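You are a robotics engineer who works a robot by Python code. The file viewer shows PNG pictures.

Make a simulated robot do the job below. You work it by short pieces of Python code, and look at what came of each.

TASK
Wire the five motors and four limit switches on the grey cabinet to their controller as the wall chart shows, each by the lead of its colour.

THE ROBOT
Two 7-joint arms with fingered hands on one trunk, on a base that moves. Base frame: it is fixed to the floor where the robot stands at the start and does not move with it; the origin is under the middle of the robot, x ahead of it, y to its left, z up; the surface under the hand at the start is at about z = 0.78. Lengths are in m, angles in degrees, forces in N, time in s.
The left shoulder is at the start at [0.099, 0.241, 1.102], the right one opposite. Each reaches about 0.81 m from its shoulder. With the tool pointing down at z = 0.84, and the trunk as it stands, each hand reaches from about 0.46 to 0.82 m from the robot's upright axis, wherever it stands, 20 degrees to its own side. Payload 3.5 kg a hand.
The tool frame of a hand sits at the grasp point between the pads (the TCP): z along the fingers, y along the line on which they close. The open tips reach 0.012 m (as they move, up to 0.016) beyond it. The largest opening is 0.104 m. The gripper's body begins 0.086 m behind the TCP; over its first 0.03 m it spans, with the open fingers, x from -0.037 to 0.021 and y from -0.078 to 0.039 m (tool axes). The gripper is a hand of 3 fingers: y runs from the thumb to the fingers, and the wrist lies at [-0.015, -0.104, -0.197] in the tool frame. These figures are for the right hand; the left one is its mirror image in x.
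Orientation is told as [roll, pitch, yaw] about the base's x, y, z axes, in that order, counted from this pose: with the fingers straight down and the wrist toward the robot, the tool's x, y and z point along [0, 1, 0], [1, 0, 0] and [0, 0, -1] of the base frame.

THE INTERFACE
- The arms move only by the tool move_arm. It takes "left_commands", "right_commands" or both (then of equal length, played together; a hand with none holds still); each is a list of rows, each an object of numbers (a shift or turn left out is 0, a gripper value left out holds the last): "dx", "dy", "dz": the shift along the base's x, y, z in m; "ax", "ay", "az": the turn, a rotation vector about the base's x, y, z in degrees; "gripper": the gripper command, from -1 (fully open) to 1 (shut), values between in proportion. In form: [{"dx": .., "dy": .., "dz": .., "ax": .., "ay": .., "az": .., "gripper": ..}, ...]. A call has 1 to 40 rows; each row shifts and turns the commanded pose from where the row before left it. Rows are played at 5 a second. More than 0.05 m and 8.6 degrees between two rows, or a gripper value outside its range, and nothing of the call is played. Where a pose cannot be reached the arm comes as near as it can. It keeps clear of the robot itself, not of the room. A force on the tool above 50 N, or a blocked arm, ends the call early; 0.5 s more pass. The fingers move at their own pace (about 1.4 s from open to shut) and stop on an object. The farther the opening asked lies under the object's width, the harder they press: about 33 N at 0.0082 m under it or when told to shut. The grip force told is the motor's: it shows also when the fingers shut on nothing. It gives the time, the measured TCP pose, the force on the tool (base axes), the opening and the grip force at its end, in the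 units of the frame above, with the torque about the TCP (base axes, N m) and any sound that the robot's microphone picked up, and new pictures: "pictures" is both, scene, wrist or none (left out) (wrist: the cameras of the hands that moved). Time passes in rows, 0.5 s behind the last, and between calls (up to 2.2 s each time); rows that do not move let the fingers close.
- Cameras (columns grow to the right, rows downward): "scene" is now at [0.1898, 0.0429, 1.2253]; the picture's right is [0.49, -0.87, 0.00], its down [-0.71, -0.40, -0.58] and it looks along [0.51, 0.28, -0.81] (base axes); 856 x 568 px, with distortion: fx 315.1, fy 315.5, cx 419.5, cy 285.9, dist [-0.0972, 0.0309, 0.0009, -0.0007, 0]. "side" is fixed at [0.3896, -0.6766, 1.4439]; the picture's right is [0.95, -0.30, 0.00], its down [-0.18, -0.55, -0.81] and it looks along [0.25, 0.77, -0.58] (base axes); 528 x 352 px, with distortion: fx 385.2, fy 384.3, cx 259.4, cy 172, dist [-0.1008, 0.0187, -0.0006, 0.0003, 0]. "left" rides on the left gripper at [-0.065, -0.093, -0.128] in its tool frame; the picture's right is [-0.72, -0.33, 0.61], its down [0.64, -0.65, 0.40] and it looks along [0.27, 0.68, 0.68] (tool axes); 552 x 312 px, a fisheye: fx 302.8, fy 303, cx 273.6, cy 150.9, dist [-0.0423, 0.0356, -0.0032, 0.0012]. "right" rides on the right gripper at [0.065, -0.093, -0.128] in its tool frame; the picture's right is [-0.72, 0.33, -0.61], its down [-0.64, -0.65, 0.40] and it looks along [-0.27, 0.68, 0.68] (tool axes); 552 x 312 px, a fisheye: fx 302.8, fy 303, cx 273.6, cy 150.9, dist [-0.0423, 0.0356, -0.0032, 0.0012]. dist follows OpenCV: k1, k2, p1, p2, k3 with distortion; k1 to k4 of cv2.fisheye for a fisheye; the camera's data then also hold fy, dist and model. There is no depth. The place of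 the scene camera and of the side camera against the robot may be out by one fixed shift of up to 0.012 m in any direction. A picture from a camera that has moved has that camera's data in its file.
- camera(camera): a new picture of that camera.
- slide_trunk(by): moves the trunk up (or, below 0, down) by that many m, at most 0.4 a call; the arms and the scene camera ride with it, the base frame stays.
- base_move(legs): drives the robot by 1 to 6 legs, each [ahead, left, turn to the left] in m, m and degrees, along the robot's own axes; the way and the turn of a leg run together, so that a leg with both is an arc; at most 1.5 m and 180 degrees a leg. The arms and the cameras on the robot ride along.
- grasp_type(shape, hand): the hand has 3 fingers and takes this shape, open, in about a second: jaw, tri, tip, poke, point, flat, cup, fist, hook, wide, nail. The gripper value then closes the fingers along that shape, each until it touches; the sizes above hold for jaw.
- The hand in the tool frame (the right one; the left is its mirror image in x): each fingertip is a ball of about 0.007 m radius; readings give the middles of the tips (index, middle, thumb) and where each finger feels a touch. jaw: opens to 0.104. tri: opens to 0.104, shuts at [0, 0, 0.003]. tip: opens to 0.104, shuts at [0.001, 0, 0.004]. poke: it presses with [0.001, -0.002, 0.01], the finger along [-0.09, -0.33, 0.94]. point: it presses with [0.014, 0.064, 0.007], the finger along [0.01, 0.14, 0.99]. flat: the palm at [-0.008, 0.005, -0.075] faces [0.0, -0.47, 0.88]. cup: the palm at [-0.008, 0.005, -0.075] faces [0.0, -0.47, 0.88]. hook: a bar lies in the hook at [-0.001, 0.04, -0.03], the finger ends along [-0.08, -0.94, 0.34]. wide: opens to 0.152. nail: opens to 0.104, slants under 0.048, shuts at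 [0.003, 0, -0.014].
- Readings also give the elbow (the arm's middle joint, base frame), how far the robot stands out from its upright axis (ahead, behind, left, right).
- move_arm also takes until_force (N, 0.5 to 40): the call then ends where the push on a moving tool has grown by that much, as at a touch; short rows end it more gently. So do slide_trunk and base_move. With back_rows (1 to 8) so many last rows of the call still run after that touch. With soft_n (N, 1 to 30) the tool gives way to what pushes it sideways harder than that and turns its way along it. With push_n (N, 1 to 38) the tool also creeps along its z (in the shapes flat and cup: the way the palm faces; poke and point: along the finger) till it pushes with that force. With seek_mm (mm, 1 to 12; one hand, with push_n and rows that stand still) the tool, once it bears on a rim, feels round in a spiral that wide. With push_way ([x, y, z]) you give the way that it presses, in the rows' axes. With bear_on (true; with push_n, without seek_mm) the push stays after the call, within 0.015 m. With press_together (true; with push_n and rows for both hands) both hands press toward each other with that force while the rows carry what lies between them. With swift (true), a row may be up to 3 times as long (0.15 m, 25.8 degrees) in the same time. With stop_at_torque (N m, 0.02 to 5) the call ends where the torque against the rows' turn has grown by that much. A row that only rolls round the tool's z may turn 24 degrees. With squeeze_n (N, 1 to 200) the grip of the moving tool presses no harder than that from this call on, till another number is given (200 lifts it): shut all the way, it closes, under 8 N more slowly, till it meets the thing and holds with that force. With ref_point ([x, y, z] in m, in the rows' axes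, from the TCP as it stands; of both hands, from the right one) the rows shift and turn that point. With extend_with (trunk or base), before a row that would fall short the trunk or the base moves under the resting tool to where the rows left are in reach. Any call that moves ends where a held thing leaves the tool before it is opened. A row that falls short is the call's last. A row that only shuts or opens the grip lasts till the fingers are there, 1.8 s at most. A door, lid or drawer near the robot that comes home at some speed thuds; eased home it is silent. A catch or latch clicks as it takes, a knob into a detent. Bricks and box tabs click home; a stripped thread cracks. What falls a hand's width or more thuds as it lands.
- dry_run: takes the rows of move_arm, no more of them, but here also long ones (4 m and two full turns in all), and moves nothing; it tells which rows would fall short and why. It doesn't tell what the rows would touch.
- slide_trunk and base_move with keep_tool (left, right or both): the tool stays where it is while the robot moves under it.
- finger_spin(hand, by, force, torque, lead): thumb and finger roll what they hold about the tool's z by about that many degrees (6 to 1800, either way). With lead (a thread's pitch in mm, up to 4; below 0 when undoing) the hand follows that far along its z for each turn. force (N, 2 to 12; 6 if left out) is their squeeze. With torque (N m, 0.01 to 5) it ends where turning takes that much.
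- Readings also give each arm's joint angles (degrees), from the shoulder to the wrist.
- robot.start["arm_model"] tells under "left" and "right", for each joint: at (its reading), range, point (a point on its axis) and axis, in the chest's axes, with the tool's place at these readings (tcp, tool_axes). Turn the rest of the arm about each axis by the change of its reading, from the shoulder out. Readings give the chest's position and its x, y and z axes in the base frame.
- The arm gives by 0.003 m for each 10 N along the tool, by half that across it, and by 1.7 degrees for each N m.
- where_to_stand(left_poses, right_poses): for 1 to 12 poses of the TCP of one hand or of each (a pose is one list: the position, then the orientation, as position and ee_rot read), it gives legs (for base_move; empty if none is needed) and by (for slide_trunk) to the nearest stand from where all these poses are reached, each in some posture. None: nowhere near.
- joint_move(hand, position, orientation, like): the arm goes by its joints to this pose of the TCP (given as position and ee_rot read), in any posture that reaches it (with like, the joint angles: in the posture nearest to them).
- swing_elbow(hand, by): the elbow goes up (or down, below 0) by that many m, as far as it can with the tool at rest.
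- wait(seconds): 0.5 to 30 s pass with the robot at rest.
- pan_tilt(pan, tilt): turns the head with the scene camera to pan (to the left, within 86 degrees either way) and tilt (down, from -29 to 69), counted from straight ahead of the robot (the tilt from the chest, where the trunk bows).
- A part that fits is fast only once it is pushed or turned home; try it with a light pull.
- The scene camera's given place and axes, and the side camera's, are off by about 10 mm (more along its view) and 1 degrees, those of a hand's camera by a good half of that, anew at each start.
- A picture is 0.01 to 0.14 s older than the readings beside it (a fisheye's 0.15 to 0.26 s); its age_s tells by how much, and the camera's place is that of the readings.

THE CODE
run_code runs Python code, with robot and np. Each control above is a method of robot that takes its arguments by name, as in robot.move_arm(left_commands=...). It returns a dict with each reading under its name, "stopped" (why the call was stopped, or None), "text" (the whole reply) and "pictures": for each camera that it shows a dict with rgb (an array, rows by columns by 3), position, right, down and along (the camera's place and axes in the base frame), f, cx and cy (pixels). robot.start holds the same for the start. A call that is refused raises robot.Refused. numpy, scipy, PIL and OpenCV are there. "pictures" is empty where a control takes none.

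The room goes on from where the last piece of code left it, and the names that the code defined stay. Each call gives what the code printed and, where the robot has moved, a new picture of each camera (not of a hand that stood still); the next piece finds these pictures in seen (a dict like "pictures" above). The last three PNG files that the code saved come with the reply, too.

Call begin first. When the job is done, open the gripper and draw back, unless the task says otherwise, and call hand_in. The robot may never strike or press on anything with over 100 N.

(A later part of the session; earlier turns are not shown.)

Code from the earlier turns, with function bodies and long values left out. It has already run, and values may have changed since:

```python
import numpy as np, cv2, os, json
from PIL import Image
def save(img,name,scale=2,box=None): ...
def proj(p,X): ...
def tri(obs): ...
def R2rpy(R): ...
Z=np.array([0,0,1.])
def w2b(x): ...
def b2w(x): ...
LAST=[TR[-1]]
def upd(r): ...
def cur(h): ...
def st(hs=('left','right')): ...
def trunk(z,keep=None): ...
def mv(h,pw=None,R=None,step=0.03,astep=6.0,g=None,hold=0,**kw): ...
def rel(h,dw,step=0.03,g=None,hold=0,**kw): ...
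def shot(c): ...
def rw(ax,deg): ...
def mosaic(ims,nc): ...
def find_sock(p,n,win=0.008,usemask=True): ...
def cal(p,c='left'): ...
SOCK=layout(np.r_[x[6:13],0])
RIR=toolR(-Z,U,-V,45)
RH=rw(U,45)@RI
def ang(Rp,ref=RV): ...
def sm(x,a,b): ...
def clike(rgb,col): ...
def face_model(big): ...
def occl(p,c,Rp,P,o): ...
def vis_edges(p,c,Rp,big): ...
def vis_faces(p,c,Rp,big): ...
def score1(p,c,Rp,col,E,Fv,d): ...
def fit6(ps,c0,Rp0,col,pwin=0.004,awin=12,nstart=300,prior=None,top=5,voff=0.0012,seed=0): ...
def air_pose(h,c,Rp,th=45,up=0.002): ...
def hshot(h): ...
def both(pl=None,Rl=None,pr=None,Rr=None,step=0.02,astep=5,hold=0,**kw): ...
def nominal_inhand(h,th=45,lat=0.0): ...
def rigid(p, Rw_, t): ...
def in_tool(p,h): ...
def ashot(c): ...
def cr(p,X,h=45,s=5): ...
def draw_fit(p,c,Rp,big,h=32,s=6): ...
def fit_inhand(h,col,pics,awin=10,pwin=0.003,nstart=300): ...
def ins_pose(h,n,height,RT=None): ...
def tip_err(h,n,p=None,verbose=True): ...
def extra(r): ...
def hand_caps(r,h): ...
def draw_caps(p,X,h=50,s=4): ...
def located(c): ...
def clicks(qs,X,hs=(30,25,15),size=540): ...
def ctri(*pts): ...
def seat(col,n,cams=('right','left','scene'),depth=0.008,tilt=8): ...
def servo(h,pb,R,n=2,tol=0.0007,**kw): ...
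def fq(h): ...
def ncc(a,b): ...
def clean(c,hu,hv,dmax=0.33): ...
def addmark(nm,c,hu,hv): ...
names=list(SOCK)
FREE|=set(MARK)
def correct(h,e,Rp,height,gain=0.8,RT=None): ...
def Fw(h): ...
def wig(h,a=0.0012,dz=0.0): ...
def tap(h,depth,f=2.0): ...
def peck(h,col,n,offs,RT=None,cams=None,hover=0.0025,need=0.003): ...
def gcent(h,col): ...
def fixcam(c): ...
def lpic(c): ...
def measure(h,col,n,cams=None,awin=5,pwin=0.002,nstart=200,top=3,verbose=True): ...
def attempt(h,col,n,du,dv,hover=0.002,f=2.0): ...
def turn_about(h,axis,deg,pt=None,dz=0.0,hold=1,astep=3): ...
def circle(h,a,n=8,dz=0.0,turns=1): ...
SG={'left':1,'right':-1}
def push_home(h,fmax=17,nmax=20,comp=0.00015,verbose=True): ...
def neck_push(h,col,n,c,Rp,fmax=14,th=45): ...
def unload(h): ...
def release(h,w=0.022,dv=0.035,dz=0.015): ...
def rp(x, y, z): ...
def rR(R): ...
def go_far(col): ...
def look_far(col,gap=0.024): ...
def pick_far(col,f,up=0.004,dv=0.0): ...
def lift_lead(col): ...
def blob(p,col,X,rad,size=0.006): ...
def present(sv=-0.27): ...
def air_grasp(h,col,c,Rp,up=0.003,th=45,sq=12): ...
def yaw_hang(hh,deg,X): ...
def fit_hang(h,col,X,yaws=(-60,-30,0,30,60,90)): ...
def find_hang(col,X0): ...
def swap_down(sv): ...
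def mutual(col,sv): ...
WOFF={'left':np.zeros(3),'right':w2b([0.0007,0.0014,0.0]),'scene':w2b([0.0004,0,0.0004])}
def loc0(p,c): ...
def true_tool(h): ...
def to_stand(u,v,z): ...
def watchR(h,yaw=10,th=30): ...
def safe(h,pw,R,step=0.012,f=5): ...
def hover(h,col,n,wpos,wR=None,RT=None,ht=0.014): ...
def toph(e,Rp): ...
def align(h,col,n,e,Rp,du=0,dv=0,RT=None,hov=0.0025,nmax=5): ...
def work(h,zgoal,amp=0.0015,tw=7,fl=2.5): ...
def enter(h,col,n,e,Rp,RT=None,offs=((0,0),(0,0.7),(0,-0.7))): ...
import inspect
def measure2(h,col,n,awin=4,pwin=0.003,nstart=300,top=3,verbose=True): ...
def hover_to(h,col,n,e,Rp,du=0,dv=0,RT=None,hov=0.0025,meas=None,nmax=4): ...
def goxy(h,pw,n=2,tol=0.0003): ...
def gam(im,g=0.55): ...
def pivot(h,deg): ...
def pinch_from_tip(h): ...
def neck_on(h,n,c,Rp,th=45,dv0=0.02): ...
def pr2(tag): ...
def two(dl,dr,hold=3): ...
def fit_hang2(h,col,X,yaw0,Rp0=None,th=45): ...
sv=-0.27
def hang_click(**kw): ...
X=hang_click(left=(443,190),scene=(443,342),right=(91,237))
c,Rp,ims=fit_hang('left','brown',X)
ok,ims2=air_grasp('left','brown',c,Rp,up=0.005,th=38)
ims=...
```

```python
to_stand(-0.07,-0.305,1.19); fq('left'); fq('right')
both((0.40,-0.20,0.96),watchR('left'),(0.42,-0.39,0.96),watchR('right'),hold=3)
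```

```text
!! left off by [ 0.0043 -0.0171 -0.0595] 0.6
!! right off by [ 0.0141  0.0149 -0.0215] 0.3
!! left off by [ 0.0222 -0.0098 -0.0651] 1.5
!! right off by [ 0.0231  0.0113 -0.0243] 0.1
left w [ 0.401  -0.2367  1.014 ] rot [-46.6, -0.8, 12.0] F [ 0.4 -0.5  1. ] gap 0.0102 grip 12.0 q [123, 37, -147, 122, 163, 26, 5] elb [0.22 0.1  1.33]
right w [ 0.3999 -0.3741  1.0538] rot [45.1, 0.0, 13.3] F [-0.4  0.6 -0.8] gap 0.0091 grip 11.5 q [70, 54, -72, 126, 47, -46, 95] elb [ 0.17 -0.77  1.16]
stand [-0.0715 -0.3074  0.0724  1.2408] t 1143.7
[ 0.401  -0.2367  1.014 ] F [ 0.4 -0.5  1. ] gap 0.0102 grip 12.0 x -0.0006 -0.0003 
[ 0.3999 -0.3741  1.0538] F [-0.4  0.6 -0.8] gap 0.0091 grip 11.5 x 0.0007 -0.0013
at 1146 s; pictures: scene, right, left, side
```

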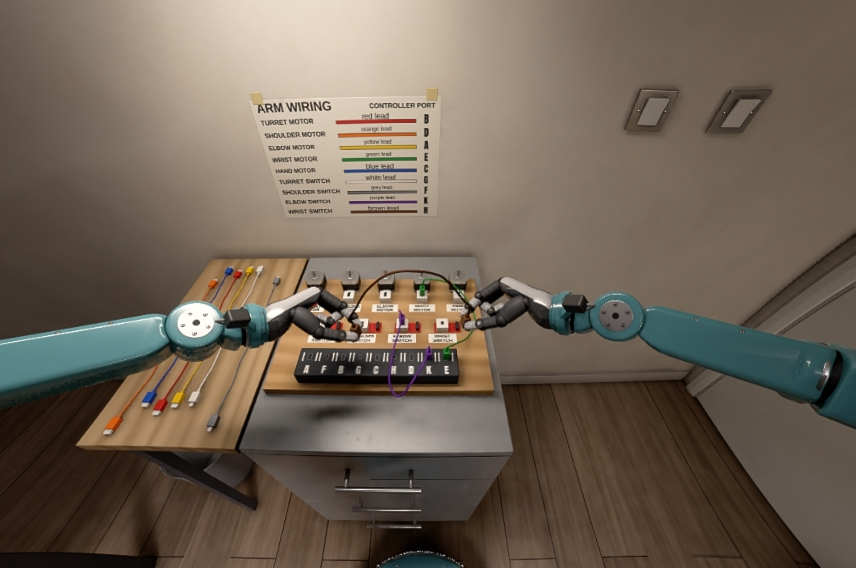

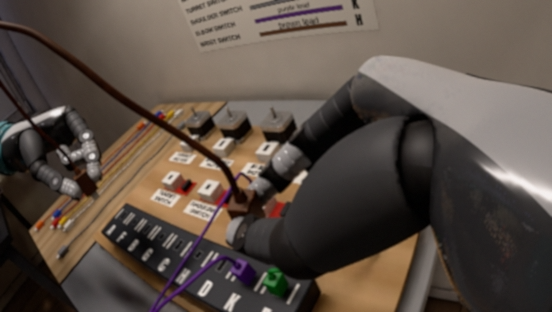

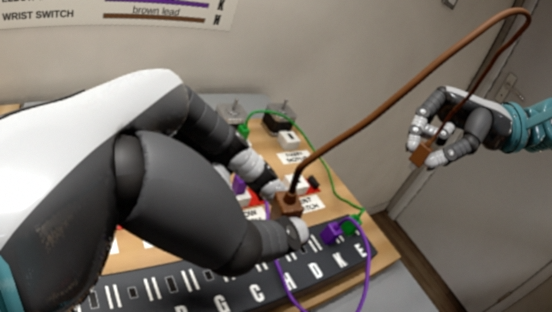

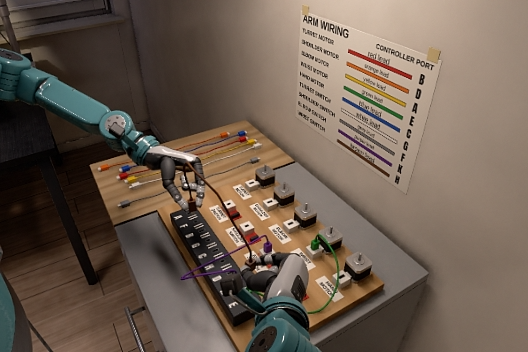

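```python
st(); print(LAST[0]['text'][-900:])
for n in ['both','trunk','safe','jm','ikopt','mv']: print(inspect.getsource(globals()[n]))
```

```text
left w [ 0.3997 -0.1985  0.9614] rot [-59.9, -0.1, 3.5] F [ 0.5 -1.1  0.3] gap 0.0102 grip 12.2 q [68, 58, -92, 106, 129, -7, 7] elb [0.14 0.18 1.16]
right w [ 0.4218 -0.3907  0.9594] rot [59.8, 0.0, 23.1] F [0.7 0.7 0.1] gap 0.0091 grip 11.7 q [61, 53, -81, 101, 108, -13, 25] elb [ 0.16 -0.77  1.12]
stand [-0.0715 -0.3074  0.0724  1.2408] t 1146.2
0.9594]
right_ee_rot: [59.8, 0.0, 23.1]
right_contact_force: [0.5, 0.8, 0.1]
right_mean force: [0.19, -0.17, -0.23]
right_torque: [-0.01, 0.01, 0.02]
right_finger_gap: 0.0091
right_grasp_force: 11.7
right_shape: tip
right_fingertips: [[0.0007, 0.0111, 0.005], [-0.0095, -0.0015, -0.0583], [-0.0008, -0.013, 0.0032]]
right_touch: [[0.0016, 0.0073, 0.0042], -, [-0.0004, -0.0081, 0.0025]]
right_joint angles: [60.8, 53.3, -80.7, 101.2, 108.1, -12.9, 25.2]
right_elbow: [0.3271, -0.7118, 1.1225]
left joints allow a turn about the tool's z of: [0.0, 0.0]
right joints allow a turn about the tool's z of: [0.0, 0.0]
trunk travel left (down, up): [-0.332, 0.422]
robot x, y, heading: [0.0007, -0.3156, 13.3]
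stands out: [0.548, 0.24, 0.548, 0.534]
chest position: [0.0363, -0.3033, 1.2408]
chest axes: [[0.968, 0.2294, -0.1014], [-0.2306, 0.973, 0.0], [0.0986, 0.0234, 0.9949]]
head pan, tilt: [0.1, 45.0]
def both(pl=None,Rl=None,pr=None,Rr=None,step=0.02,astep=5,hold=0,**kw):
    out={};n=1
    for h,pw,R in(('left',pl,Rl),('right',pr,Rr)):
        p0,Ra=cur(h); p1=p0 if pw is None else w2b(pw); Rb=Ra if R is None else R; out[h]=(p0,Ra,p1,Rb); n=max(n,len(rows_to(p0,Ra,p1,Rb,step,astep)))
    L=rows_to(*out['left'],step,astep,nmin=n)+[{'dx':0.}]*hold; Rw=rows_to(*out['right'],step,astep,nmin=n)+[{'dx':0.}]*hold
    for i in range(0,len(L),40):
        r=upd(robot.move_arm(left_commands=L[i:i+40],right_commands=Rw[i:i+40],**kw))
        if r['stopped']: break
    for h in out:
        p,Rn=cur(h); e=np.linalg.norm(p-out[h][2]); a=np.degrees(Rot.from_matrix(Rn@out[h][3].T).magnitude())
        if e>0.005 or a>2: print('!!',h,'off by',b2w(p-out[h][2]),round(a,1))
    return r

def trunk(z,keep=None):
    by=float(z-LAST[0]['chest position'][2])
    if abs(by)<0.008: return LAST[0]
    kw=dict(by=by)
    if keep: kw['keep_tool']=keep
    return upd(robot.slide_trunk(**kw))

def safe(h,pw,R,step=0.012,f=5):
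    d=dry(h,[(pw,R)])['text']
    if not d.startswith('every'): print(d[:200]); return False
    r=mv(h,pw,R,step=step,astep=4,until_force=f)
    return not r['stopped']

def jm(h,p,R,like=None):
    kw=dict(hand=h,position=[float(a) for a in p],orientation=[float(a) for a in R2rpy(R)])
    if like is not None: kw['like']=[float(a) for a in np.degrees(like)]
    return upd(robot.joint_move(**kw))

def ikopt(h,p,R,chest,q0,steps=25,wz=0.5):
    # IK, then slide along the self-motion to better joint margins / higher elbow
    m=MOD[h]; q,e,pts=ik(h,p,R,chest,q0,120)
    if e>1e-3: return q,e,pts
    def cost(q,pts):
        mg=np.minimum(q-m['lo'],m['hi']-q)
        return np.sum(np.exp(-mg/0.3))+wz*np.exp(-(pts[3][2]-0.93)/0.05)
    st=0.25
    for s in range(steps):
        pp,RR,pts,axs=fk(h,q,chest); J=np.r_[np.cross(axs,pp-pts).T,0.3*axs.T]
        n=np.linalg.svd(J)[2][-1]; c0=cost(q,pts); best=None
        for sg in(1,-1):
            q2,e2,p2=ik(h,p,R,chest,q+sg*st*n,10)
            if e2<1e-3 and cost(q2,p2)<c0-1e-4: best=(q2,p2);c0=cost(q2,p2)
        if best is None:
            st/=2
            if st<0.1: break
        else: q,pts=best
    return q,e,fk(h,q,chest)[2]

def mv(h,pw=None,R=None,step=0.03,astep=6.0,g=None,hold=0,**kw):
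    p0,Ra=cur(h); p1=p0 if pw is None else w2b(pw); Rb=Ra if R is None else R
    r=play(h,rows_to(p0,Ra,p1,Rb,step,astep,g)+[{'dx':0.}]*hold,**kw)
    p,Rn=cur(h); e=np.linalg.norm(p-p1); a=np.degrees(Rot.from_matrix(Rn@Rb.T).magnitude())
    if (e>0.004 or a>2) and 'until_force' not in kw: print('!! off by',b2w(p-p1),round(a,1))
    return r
at 1146 s; pictures: none, as the robot has not moved
```

```python
_upd0=upd
def upd(r):
    out=_upd0(r)
    s=r.get('stopped')
    if s and 'as much as was asked' not in s: print('** stop:',s[:260])
    return out
r=trunk(1.19,keep='both'); st()
```

```text
left w [ 0.3993 -0.1982  0.9613] rot [-59.7, -0.3, 3.2] F [-0.1  0.3  0.1] gap 0.0102 grip 11.8 q [91, 62, -109, 115, 128, -4, 16] elb [0.16 0.19 1.15]
right w [ 0.4204 -0.3907  0.9593] rot [59.8, -0.1, 23.2] F [-0.4  0.3  0. ] gap 0.0087 grip 12.0 q [78, 58, -92, 111, 94, -10, 48] elb [ 0.17 -0.79  1.12]
stand [-0.0715 -0.3074  0.0724  1.1876] t 1147.9
at 1148 s; pictures: scene, side
```

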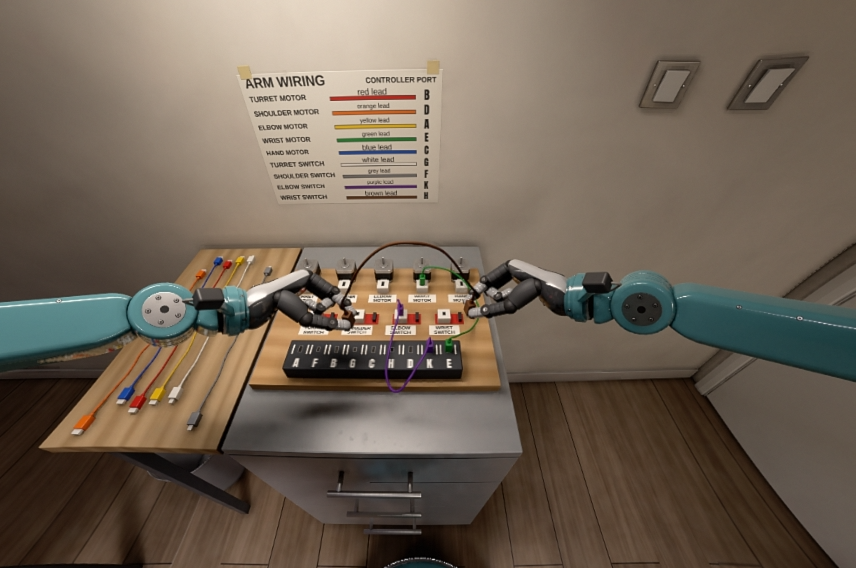

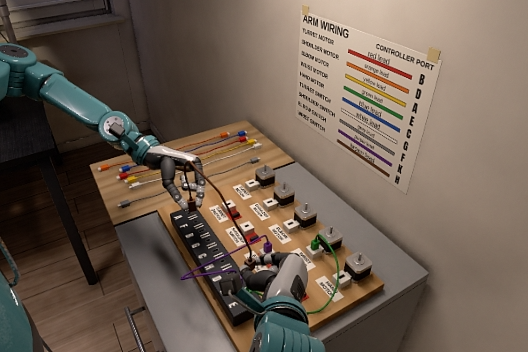

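```python
upd=_upd0
safe('right',np.array((0.425,-0.385,0.915)),watchR('right'))
pw,R=ins_pose('left','H',0.008); print(pw,R2rpy(R))
print(safe('left',pw+[0,0.05,0.04],R)); print(safe('left',pw+[0,0.05,0],R))
p=ashot('right'); q=ashot('left'); s=ashot('scene'); X=w2b(SOCK['H']+[0,0,0.02]); a=[gam(cr(p,X,60,4),0.8),gam(cr(q,X,60,4),0.8),gam(cr(s,X,40,6),0.8)]
r=rel('left',(0,-0.065,0),step=0.005,until_force=2.5); print(extra(r)); fq('left')
p=ashot('right'); q=ashot('left'); s=ashot('scene'); a+=[gam(cr(p,X,60,4),0.8),gam(cr(q,X,60,4),0.8),gam(cr(s,X,40,6),0.8)]
save(mosaic(a,3),'m.png',1)
```

```text
[ 0.4266 -0.2559  0.8654] [-53.7716  -4.6287  20.53  ]
True
True
[]
[ 0.4239 -0.2718  0.8662] F [0.2 0.5 0.3] gap 0.0103 grip 11.8 x -0.0006 -0.0008
at 1159 s; pictures: scene, right, left, side, m.png
```

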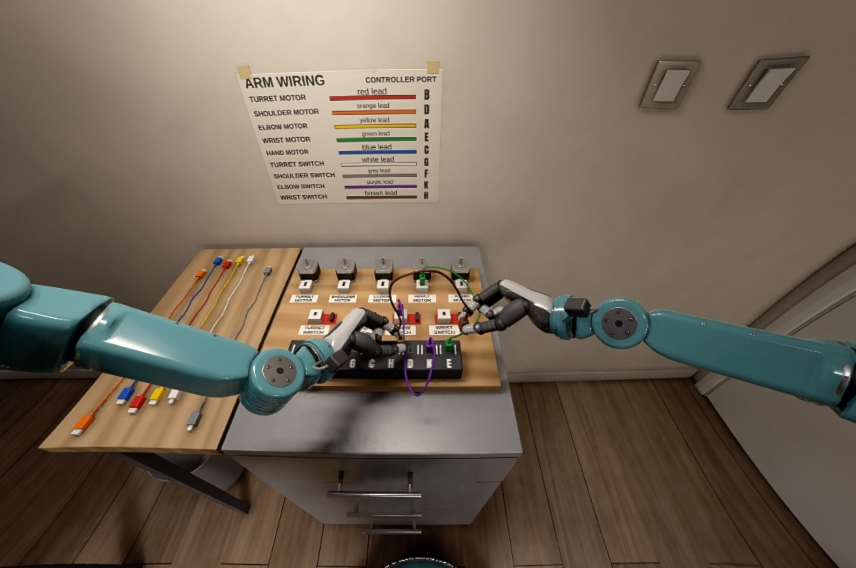

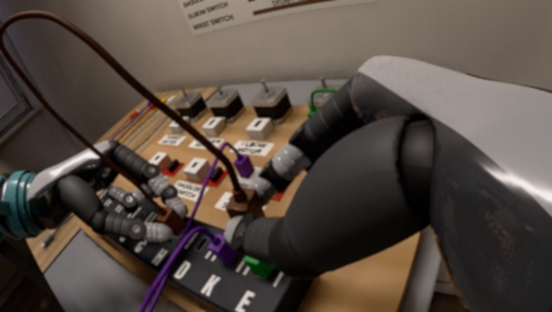

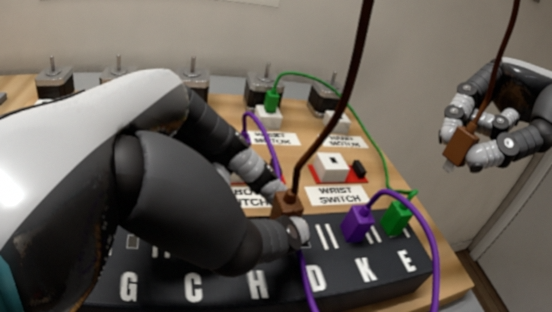

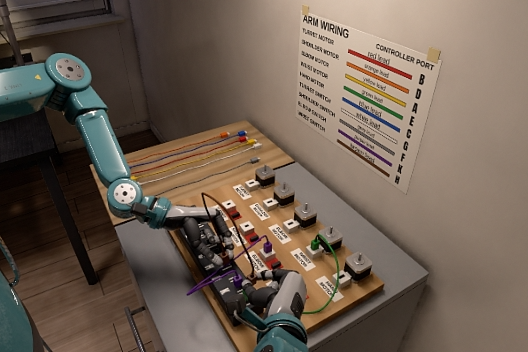

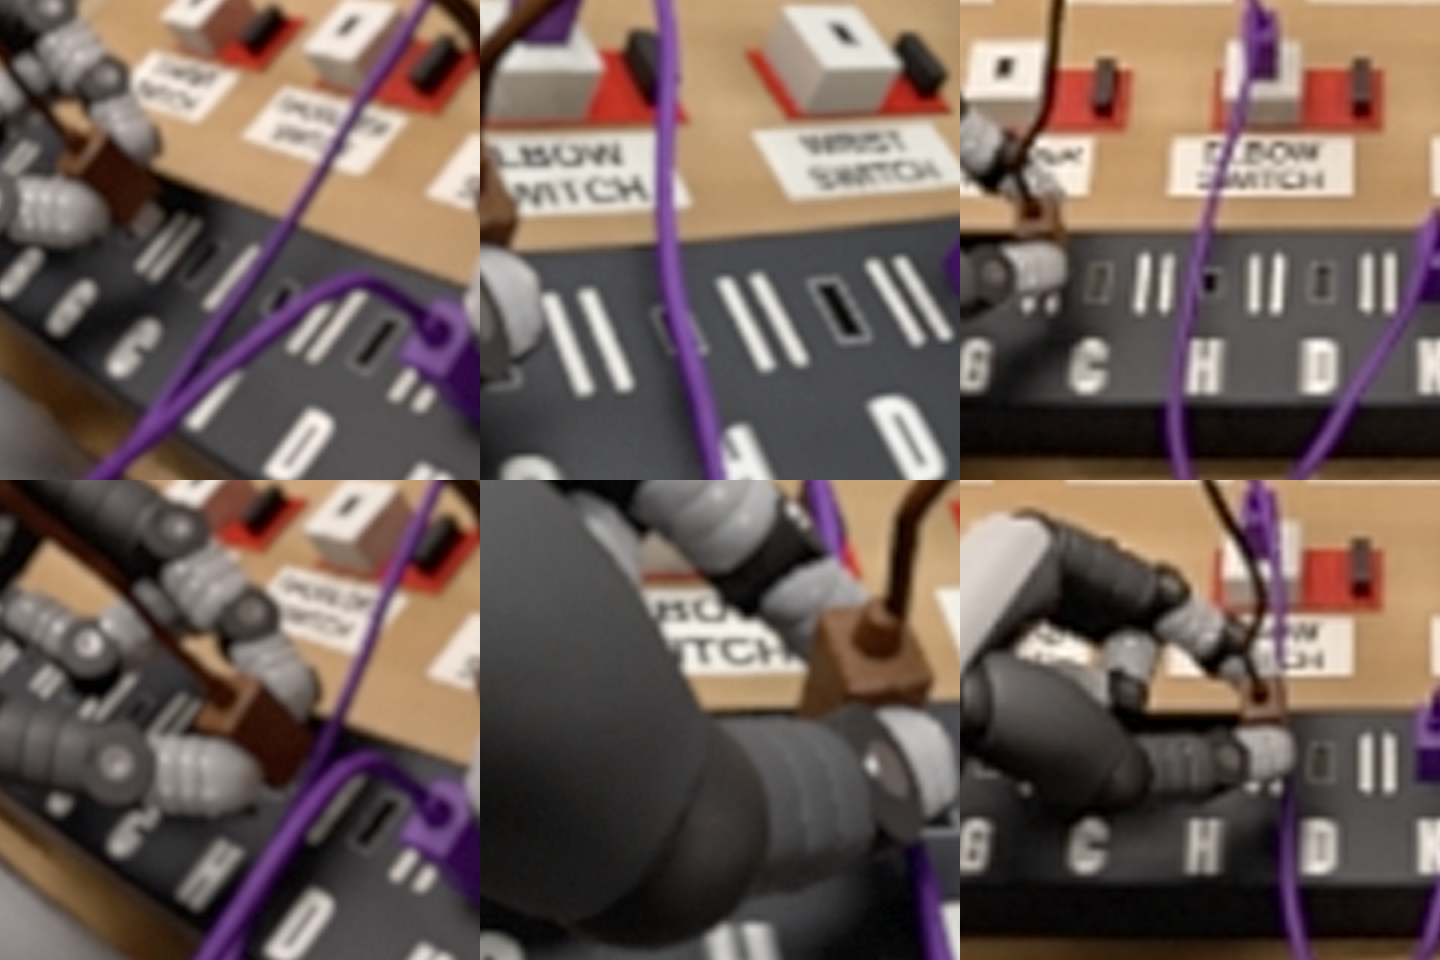

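```python
r=rel('left',(0,-0.028,-0.001),step=0.004,until_force=2.0); print(extra(r)); fq('left'); rel('left',(0,0,0),hold=3)
pw,R=ins_pose('left','H',0.006); safe('left',pw,R,step=0.006)
mv('right',(0.435,-0.385,0.925),watchR('right'),hold=3); upd(robot.wait(seconds=0.6)); fixcam('right')
e,Rp,ims=measure('left','brown','H',awin=8,pwin=0.003,nstart=500); save(mosaic(ims,3),'m.png',1.3)
```

```text
[]
[ 0.4255 -0.3     0.8654] F [-0.6 -0.8 -0.3] gap 0.0102 grip 11.8 x -0.0006 0.0008 
fix right 2 [0.1 0.1 0.1]
left H tip [ 0.1 -0.2  4.8] was [0.7 0.7 7.5] top [-1.1 -0.2 35.3] ang [ 0.1 -2.3 -0.8] [10, -1, 17] 0.122
at 1166 s; pictures: scene, right, left, side, m.png
```

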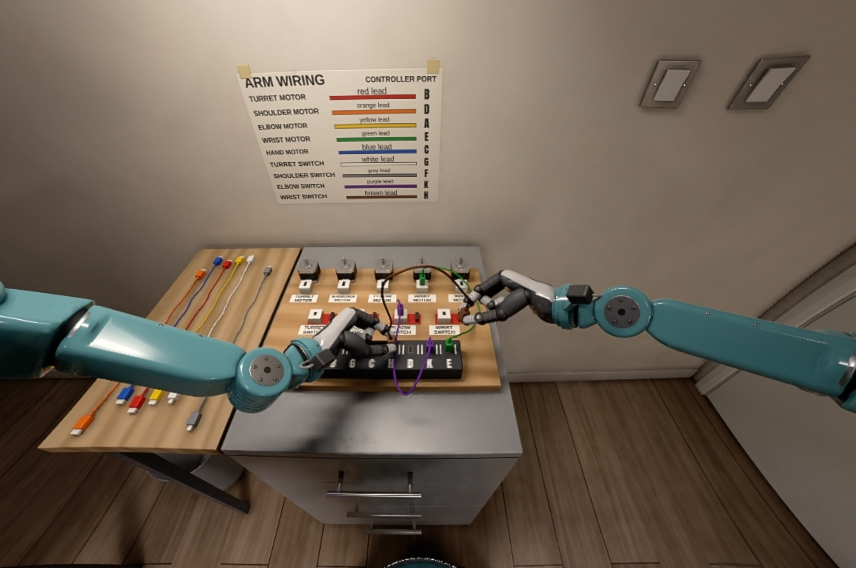

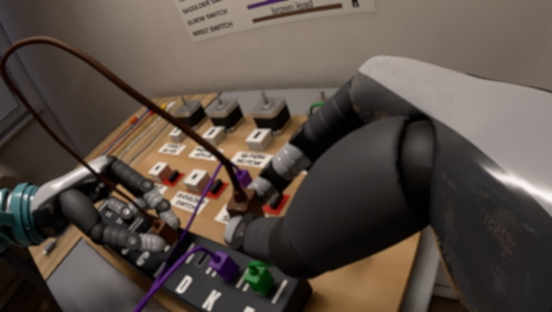

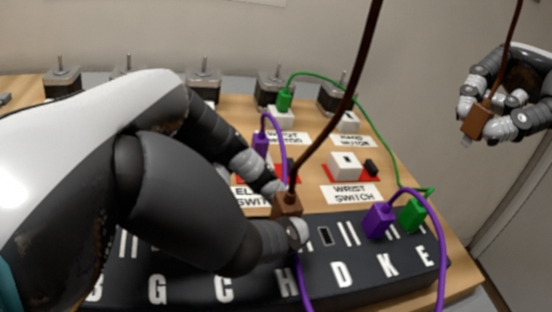

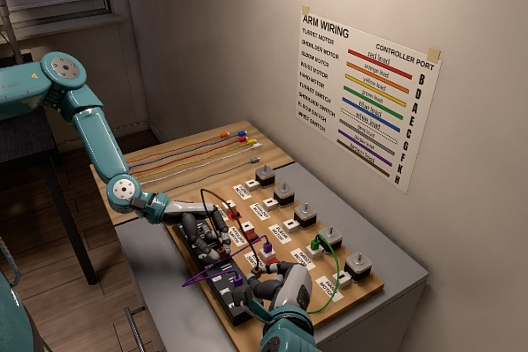

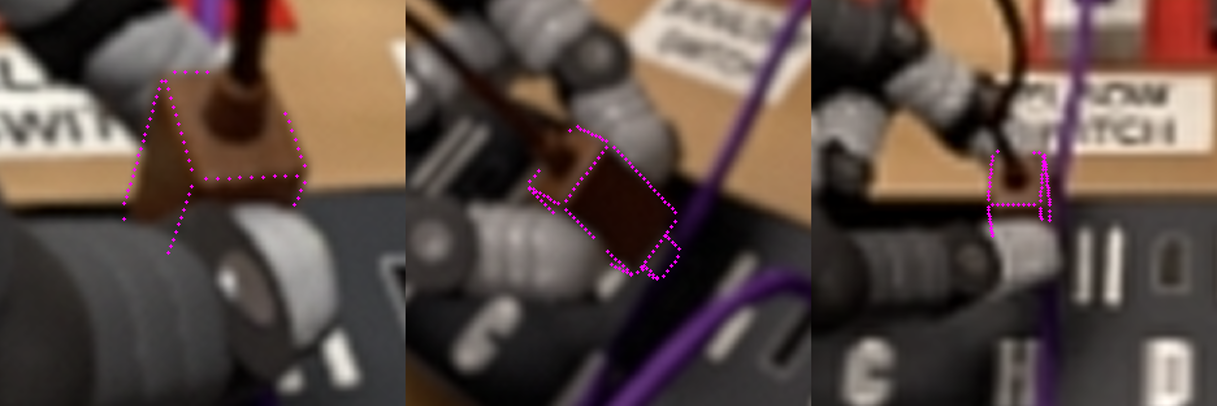

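```python
HEARD=[]
def upd(r):
    LAST[0]=r
    if r.get('stopped') and 'as much as was asked' not in r['stopped']: print('STOPPED:',r['stopped'])
    for l in r['text'].split('\n'):
        if l.startswith('heard'): HEARD.append((r['time_s'],l)); print('  >>',l)
    return r
def snapped(k): return any('snap' in a[1] or 'click' in a[1] for a in HEARD[k:])
def press(h,fmax=12,circ=(4.0,7.5),amp=0.0015,nmax=22,zmin=None,comp=0.0001):
    k=len(HEARD); log=[]; circ=list(circ); z0=cur(h)[0][2]
    for i in range(nmax):
        F=Fw(h); lat=np.clip(np.sign(F[:2])*np.maximum(np.abs(F[:2])-0.8,0)*0.0002,-0.0005,0.0005)
        rel(h,(lat[0],lat[1]+SG[h]*comp,-0.001),hold=3); F=Fw(h); log.append((round(float(z0-cur(h)[0][2])*1e3,1),round(float(F[2]),1)))
        if snapped(k) or F[2]>fmax or (zmin is not None and cur(h)[0][2]<zmin): break
        if circ and F[2]>circ[0]:
            circ.pop(0); circle(h,amp); log.append(('c',round(float(z0-cur(h)[0][2])*1e3,1),round(float(Fw(h)[2]),1)))
            if snapped(k): break
    print('press',log); fq(h); return snapped(k)
d,s_=tap('left',0.012,2.5); print(d,s_); fq('left')
e,Rp,ims=measure('left','brown','H',pwin=0.003); save(mosaic(ims,3),'m.png',1.3)
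```

```text
0.006299999999999972 True
[ 0.4268 -0.2538  0.8578] F [-0.2  0.   1.5] gap 0.011 grip 12.3 x -0.0006 -0.0005 ["stopped in row 9 (left hand): the force on the tool changed by as much as was asked; the commanded pose now lies on the row's line, as far along as the tool got"]
left H tip [ 0.   1.  -0.7] was [ 0.4  2.  -3.1] top [-1.4  0.3 29.8] ang [ 1.3 -2.8  0.6] [9, -1, 16] 0.05
at 1169 s; pictures: scene, left, side, m.png
```

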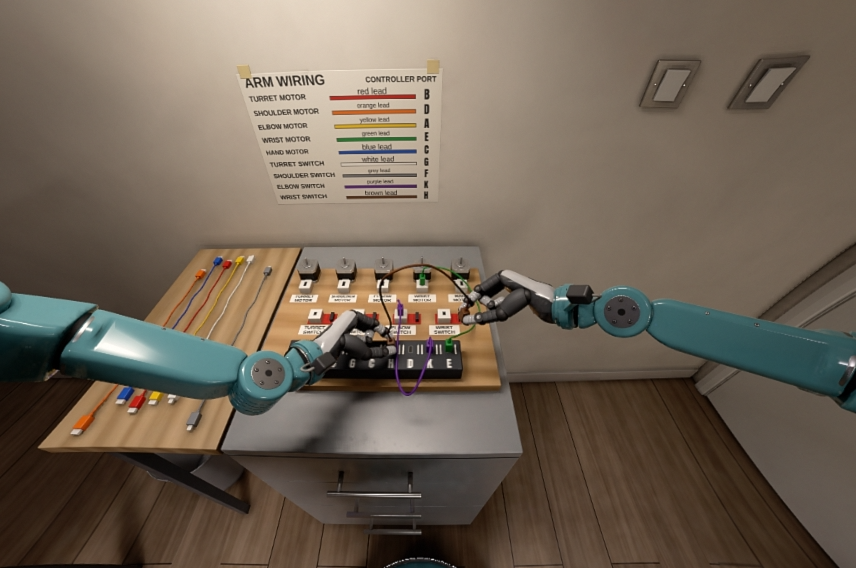

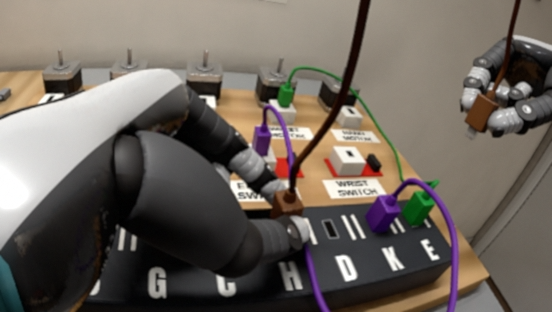

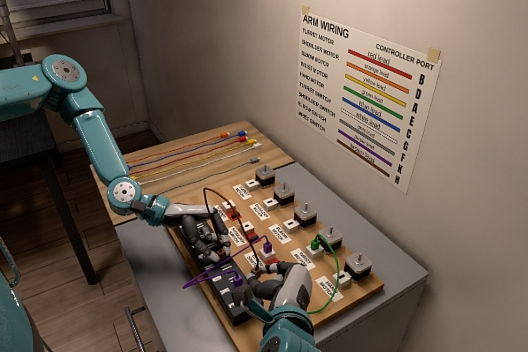

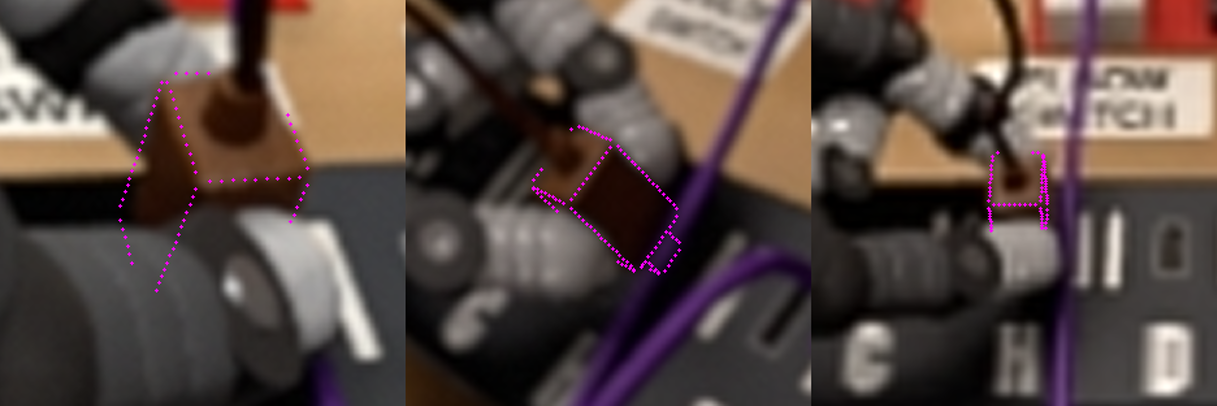

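```python
sn=press('left',fmax=11); print(sn)
e,Rp,ims=measure('left','brown','H',pwin=0.004); save(mosaic(ims,3),'m.png',1.3); print(pinch_from_tip('left'))
```

```text
press [(0.8, 3.0), (1.2, 4.4), ('c', 1.5, 3.4), (1.8, 4.9), (2.4, 7.5), (2.7, 8.5), ('c', 2.7, 9.1), (2.7, 9.3), (3.1, 10.4), (3.6, 12.5)]
[ 0.4267 -0.2514  0.8542] F [-0.6  1.8 12.5] gap 0.0104 grip 12.1 x -0.002 -0.0019 
False
left H tip [ 0.9  2.7 -1.2] was [ 0.6  2.2 -1.8] top [-0.8  2.8 29.3] ang [-0.1 -3.2  2.4] [9, 1, 16] 0.12
18.62802199781249
at 1181 s; pictures: scene, side, m.png
```

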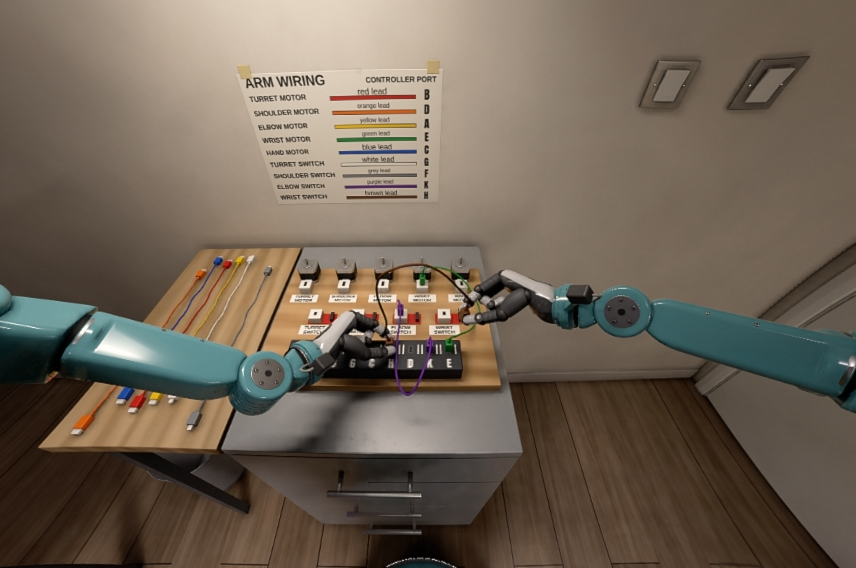

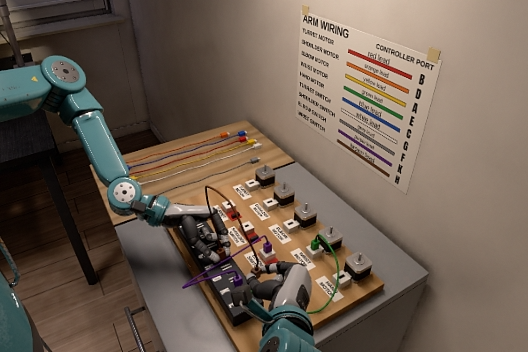

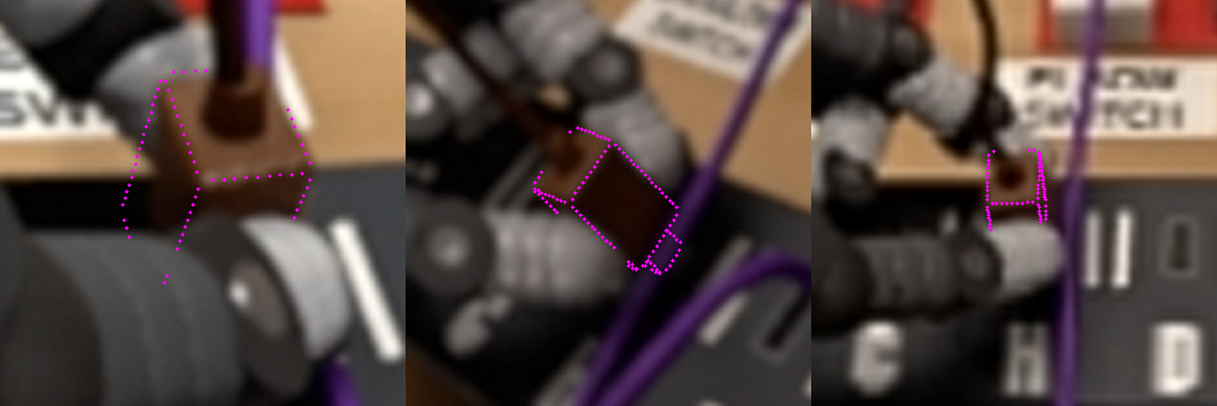

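```python
unload('left'); rel('left',(0,0,0.004),step=0.002,hold=2); fq('left')
print(names,FREE,WOFF)
p=ashot('right'); p2=dict(p); p2['position']=p['position']+WOFF['right']
im=cv2.resize(gam(p['rgb'],0.7),None,fx=3,fy=3,interpolation=cv2.INTER_CUBIC)
for n in names:
    uv=proj(p2,w2b(SOCK[n]))[0]; cv2.circle(im,(int((uv[0]+0.5)*3),int((uv[1]+0.5)*3)),2,(255,0,0),-1)
    f=find_sock(p2,n,0.005,True) if np.linalg.norm(w2b(SOCK[n])-p['position'])<0.36 else None
    if f: print(n,np.round(f[0],4) if f[0] is not None else None,np.round(f[2],2))
Image.fromarray(im[200:936,0:1100]).save('m.png')
```

```text
[ 0.4261 -0.2544  0.8619] F [-0.2  0.2 -0. ] gap 0.0089 grip 11.9 x -0.002 0.001 
['tm', 'sm', 'em', 'wm', 'hm', 'ts', 'ss', 'es', 'ws', 'A', 'F', 'B', 'G', 'C', 'H', 'D', 'K', 'E', 'let_A', 'bar_A', 'let_F', 'bar_F', 'let_B', 'bar_B', 'let_G', 'bar_G', 'let_C', 'bar_C', 'let_H', 'bar_H', 'let_D', 'bar_D', 'let_K', 'bar_K', 'let_E', 'labRtm', 'labLsm', 'labRsm', 'labLem', 'labRem', 'labLwm', 'labRwm', 'labLhm', 'labRhm', 'labLts', 'labRts', 'labLss', 'labRss', 'labLes', 'labRes', 'labLws', 'labRws'] {'em', 'F', 'bar_F', 'labRwm', 'D', 'bar_G', 'labLsm', 'ss', 'labRss', 'B', 'bar_D', 'bar_K', 'let_A', 'labLwm', 'sm', 'ws', 'let_K', 'labLes', 'labRtm', 'labRws', 'H', 'ts', 'let_E', 'let_C', 'let_H', 'labLts', 'labLhm', 'labRes', 'A', 'let_F', 'let_D', 'labRem', 'labLss', 'G', 'tm', 'bar_A', 'labLws', 'hm', 'bar_C', 'let_G', 'C', 'labRhm', 'labRts', 'bar_B', 'labLem', 'let_B', 'labRsm', 'bar_H'} {'left': array([0., 0., 0.]), 'right': array([0.0004, 0.0015, 0.    ]), 'scene': array([0.0004, 0.0001, 0.0004])}
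let_C [ 0.3976 -0.2218  0.8367] 0.84
let_H [ 0.3975 -0.2537  0.8367] 0.57
let_D [ 0.3974 -0.29    0.8367] 0.99
at 1185 s; pictures: scene, left, side, m.png
```

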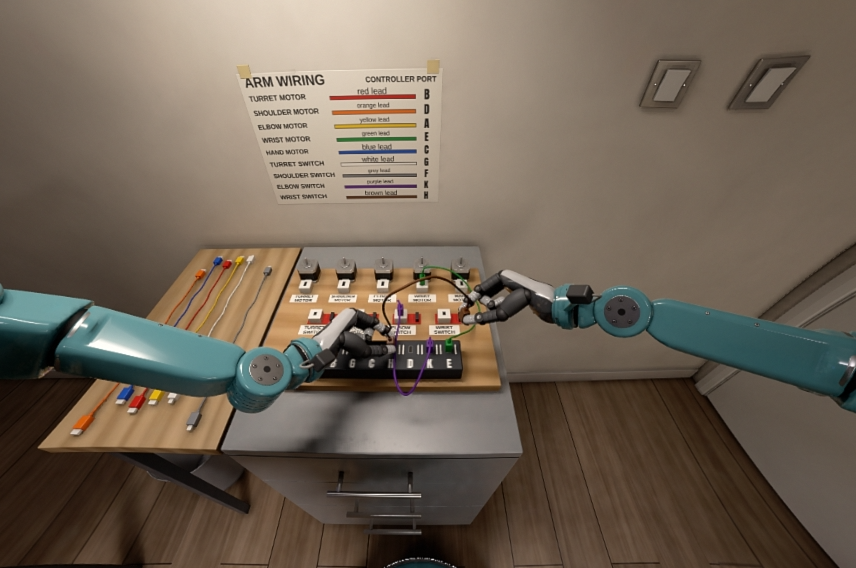

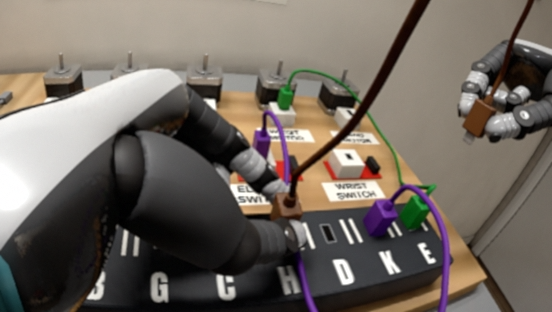

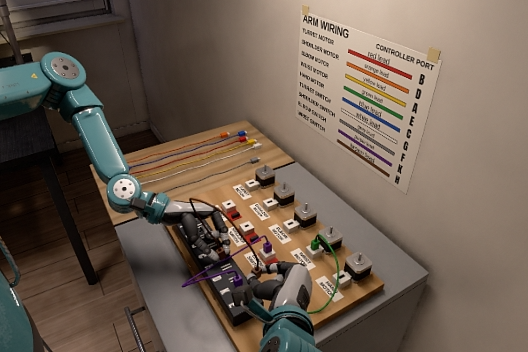

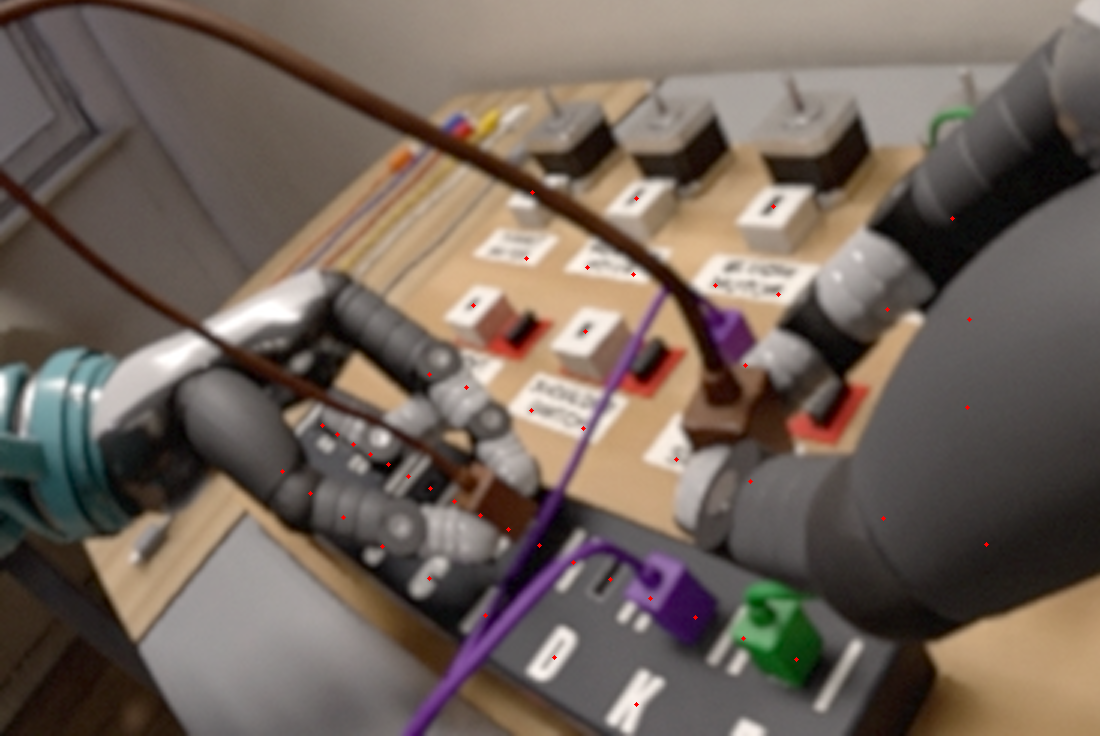

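```python
e,Rp,ims=measure('left','brown','H',awin=8,pwin=0.003,nstart=300)
e,Rp=hover_to('left','brown','H',e,Rp,0,-0.5,meas=measure,nmax=2)
d,s_=tap('left',0.012,2.0); print(d,s_); fq('left')
e,Rp,ims=measure('left','brown','H',pwin=0.003); save(mosaic(ims,3),'m.png',1.3)
```

```text
left H tip [0.3 1.8 4. ] was [-1.6  1.   4. ] top [-2.6  0.1 34.4] ang [ 3.1 -5.4  1.3] [9, 2, 17] 0.049
left H tip [0.9 0.  3.5] was [ 1.3 -1.1  4.3] top [-0.3  0.3 34. ] ang [-0.4 -2.2 -1.9] [9, 2, 17] 0.106
left H tip [ 0.3 -0.8  3. ] was [-0.   0.8  1.6] top [-0.2 -0.2 33.5] ang [-1.2 -0.9  0.7] [11, 2, 17] 0.064
0.0020000000000000018 True
[ 0.4271 -0.257   0.8571] F [-0.8  0.2  0.4] gap 0.0105 grip 12.0 x -0.0019 -0.0009 ["stopped in row 5 (left hand): the force on the tool changed by as much as was asked; the commanded pose now lies on the row's line, as far along as the tool got"]
left H tip [-0.2 -0.8 -0.9] was [ 0.7 -2.8 -0.1] top [-0.5  0.2 29.6] ang [-2.  -0.7 -0.3] [10, 1, 17] 0.101
at 1190 s; pictures: scene, left, side, m.png
```

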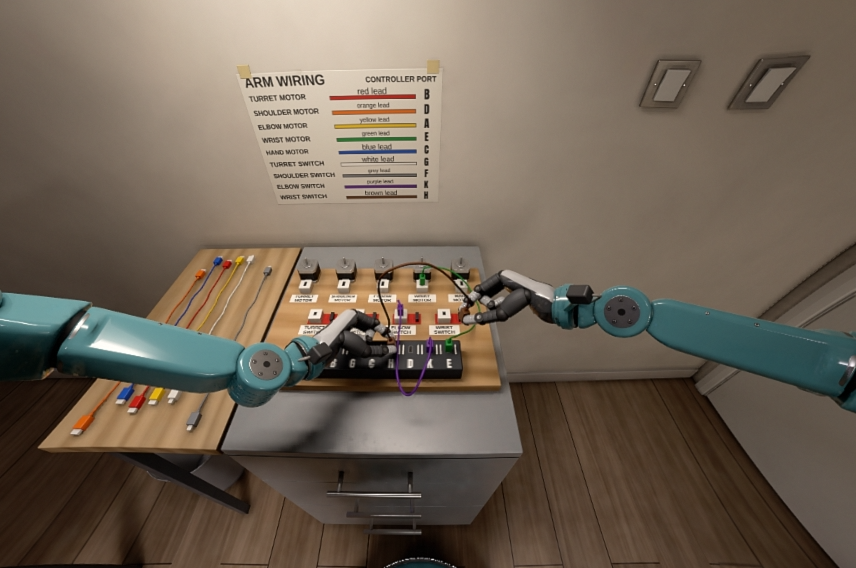

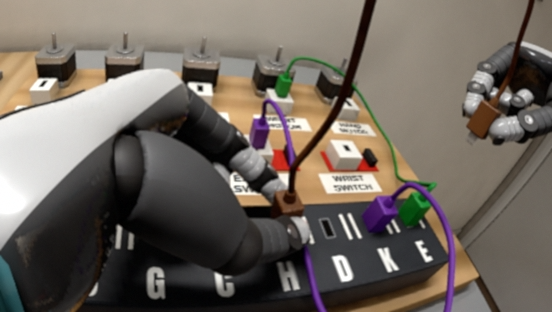

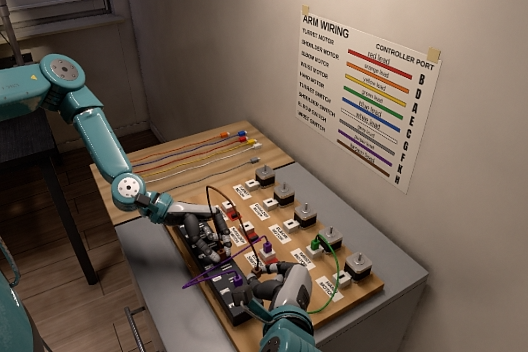

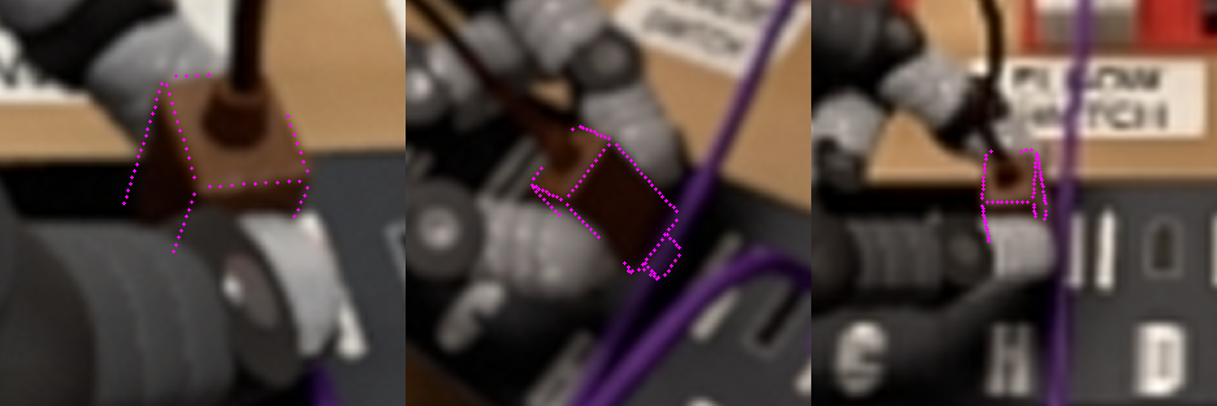

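```python
def seek(h,push=11,mm=2.5):
    k=len(HEARD); t0=LAST[0]['time_s']
    r=upd(robot.move_arm(**{h+'_commands':[{'dx':0.}]*10},push_n=push,seek_mm=mm,push_way=[0,0,-1])); print('seek %.1f s'%(r['time_s']-t0),extra(r)); fq(h); return snapped(k)
sn=seek('left')
e,Rp,ims=measure('left','brown','H',pwin=0.004); save(mosaic(ims,3),'m.png',1.3); print(pinch_from_tip('left'))
```

```text
seek 17.0 s ['the left tool went since the first touch: [-0.0012, 0.005, -0.0028]']
[ 0.4275 -0.2494  0.8529] F [0.1 0.7 5.8] gap 0.0105 grip 11.8 x -0.0011 -0.0011 ['the left tool went since the first touch: [-0.0012, 0.005, -0.0028]']
left H tip [ 0.5  7.3 -3.2] was [ 0.2  7.3 -3.6] top [-0.4  8.1 27.2] ang [-1.5 -1.6 -0.9] [10, 1, 17] 0.062
18.47798015011038
at 1207 s; pictures: scene, left, side, m.png
```

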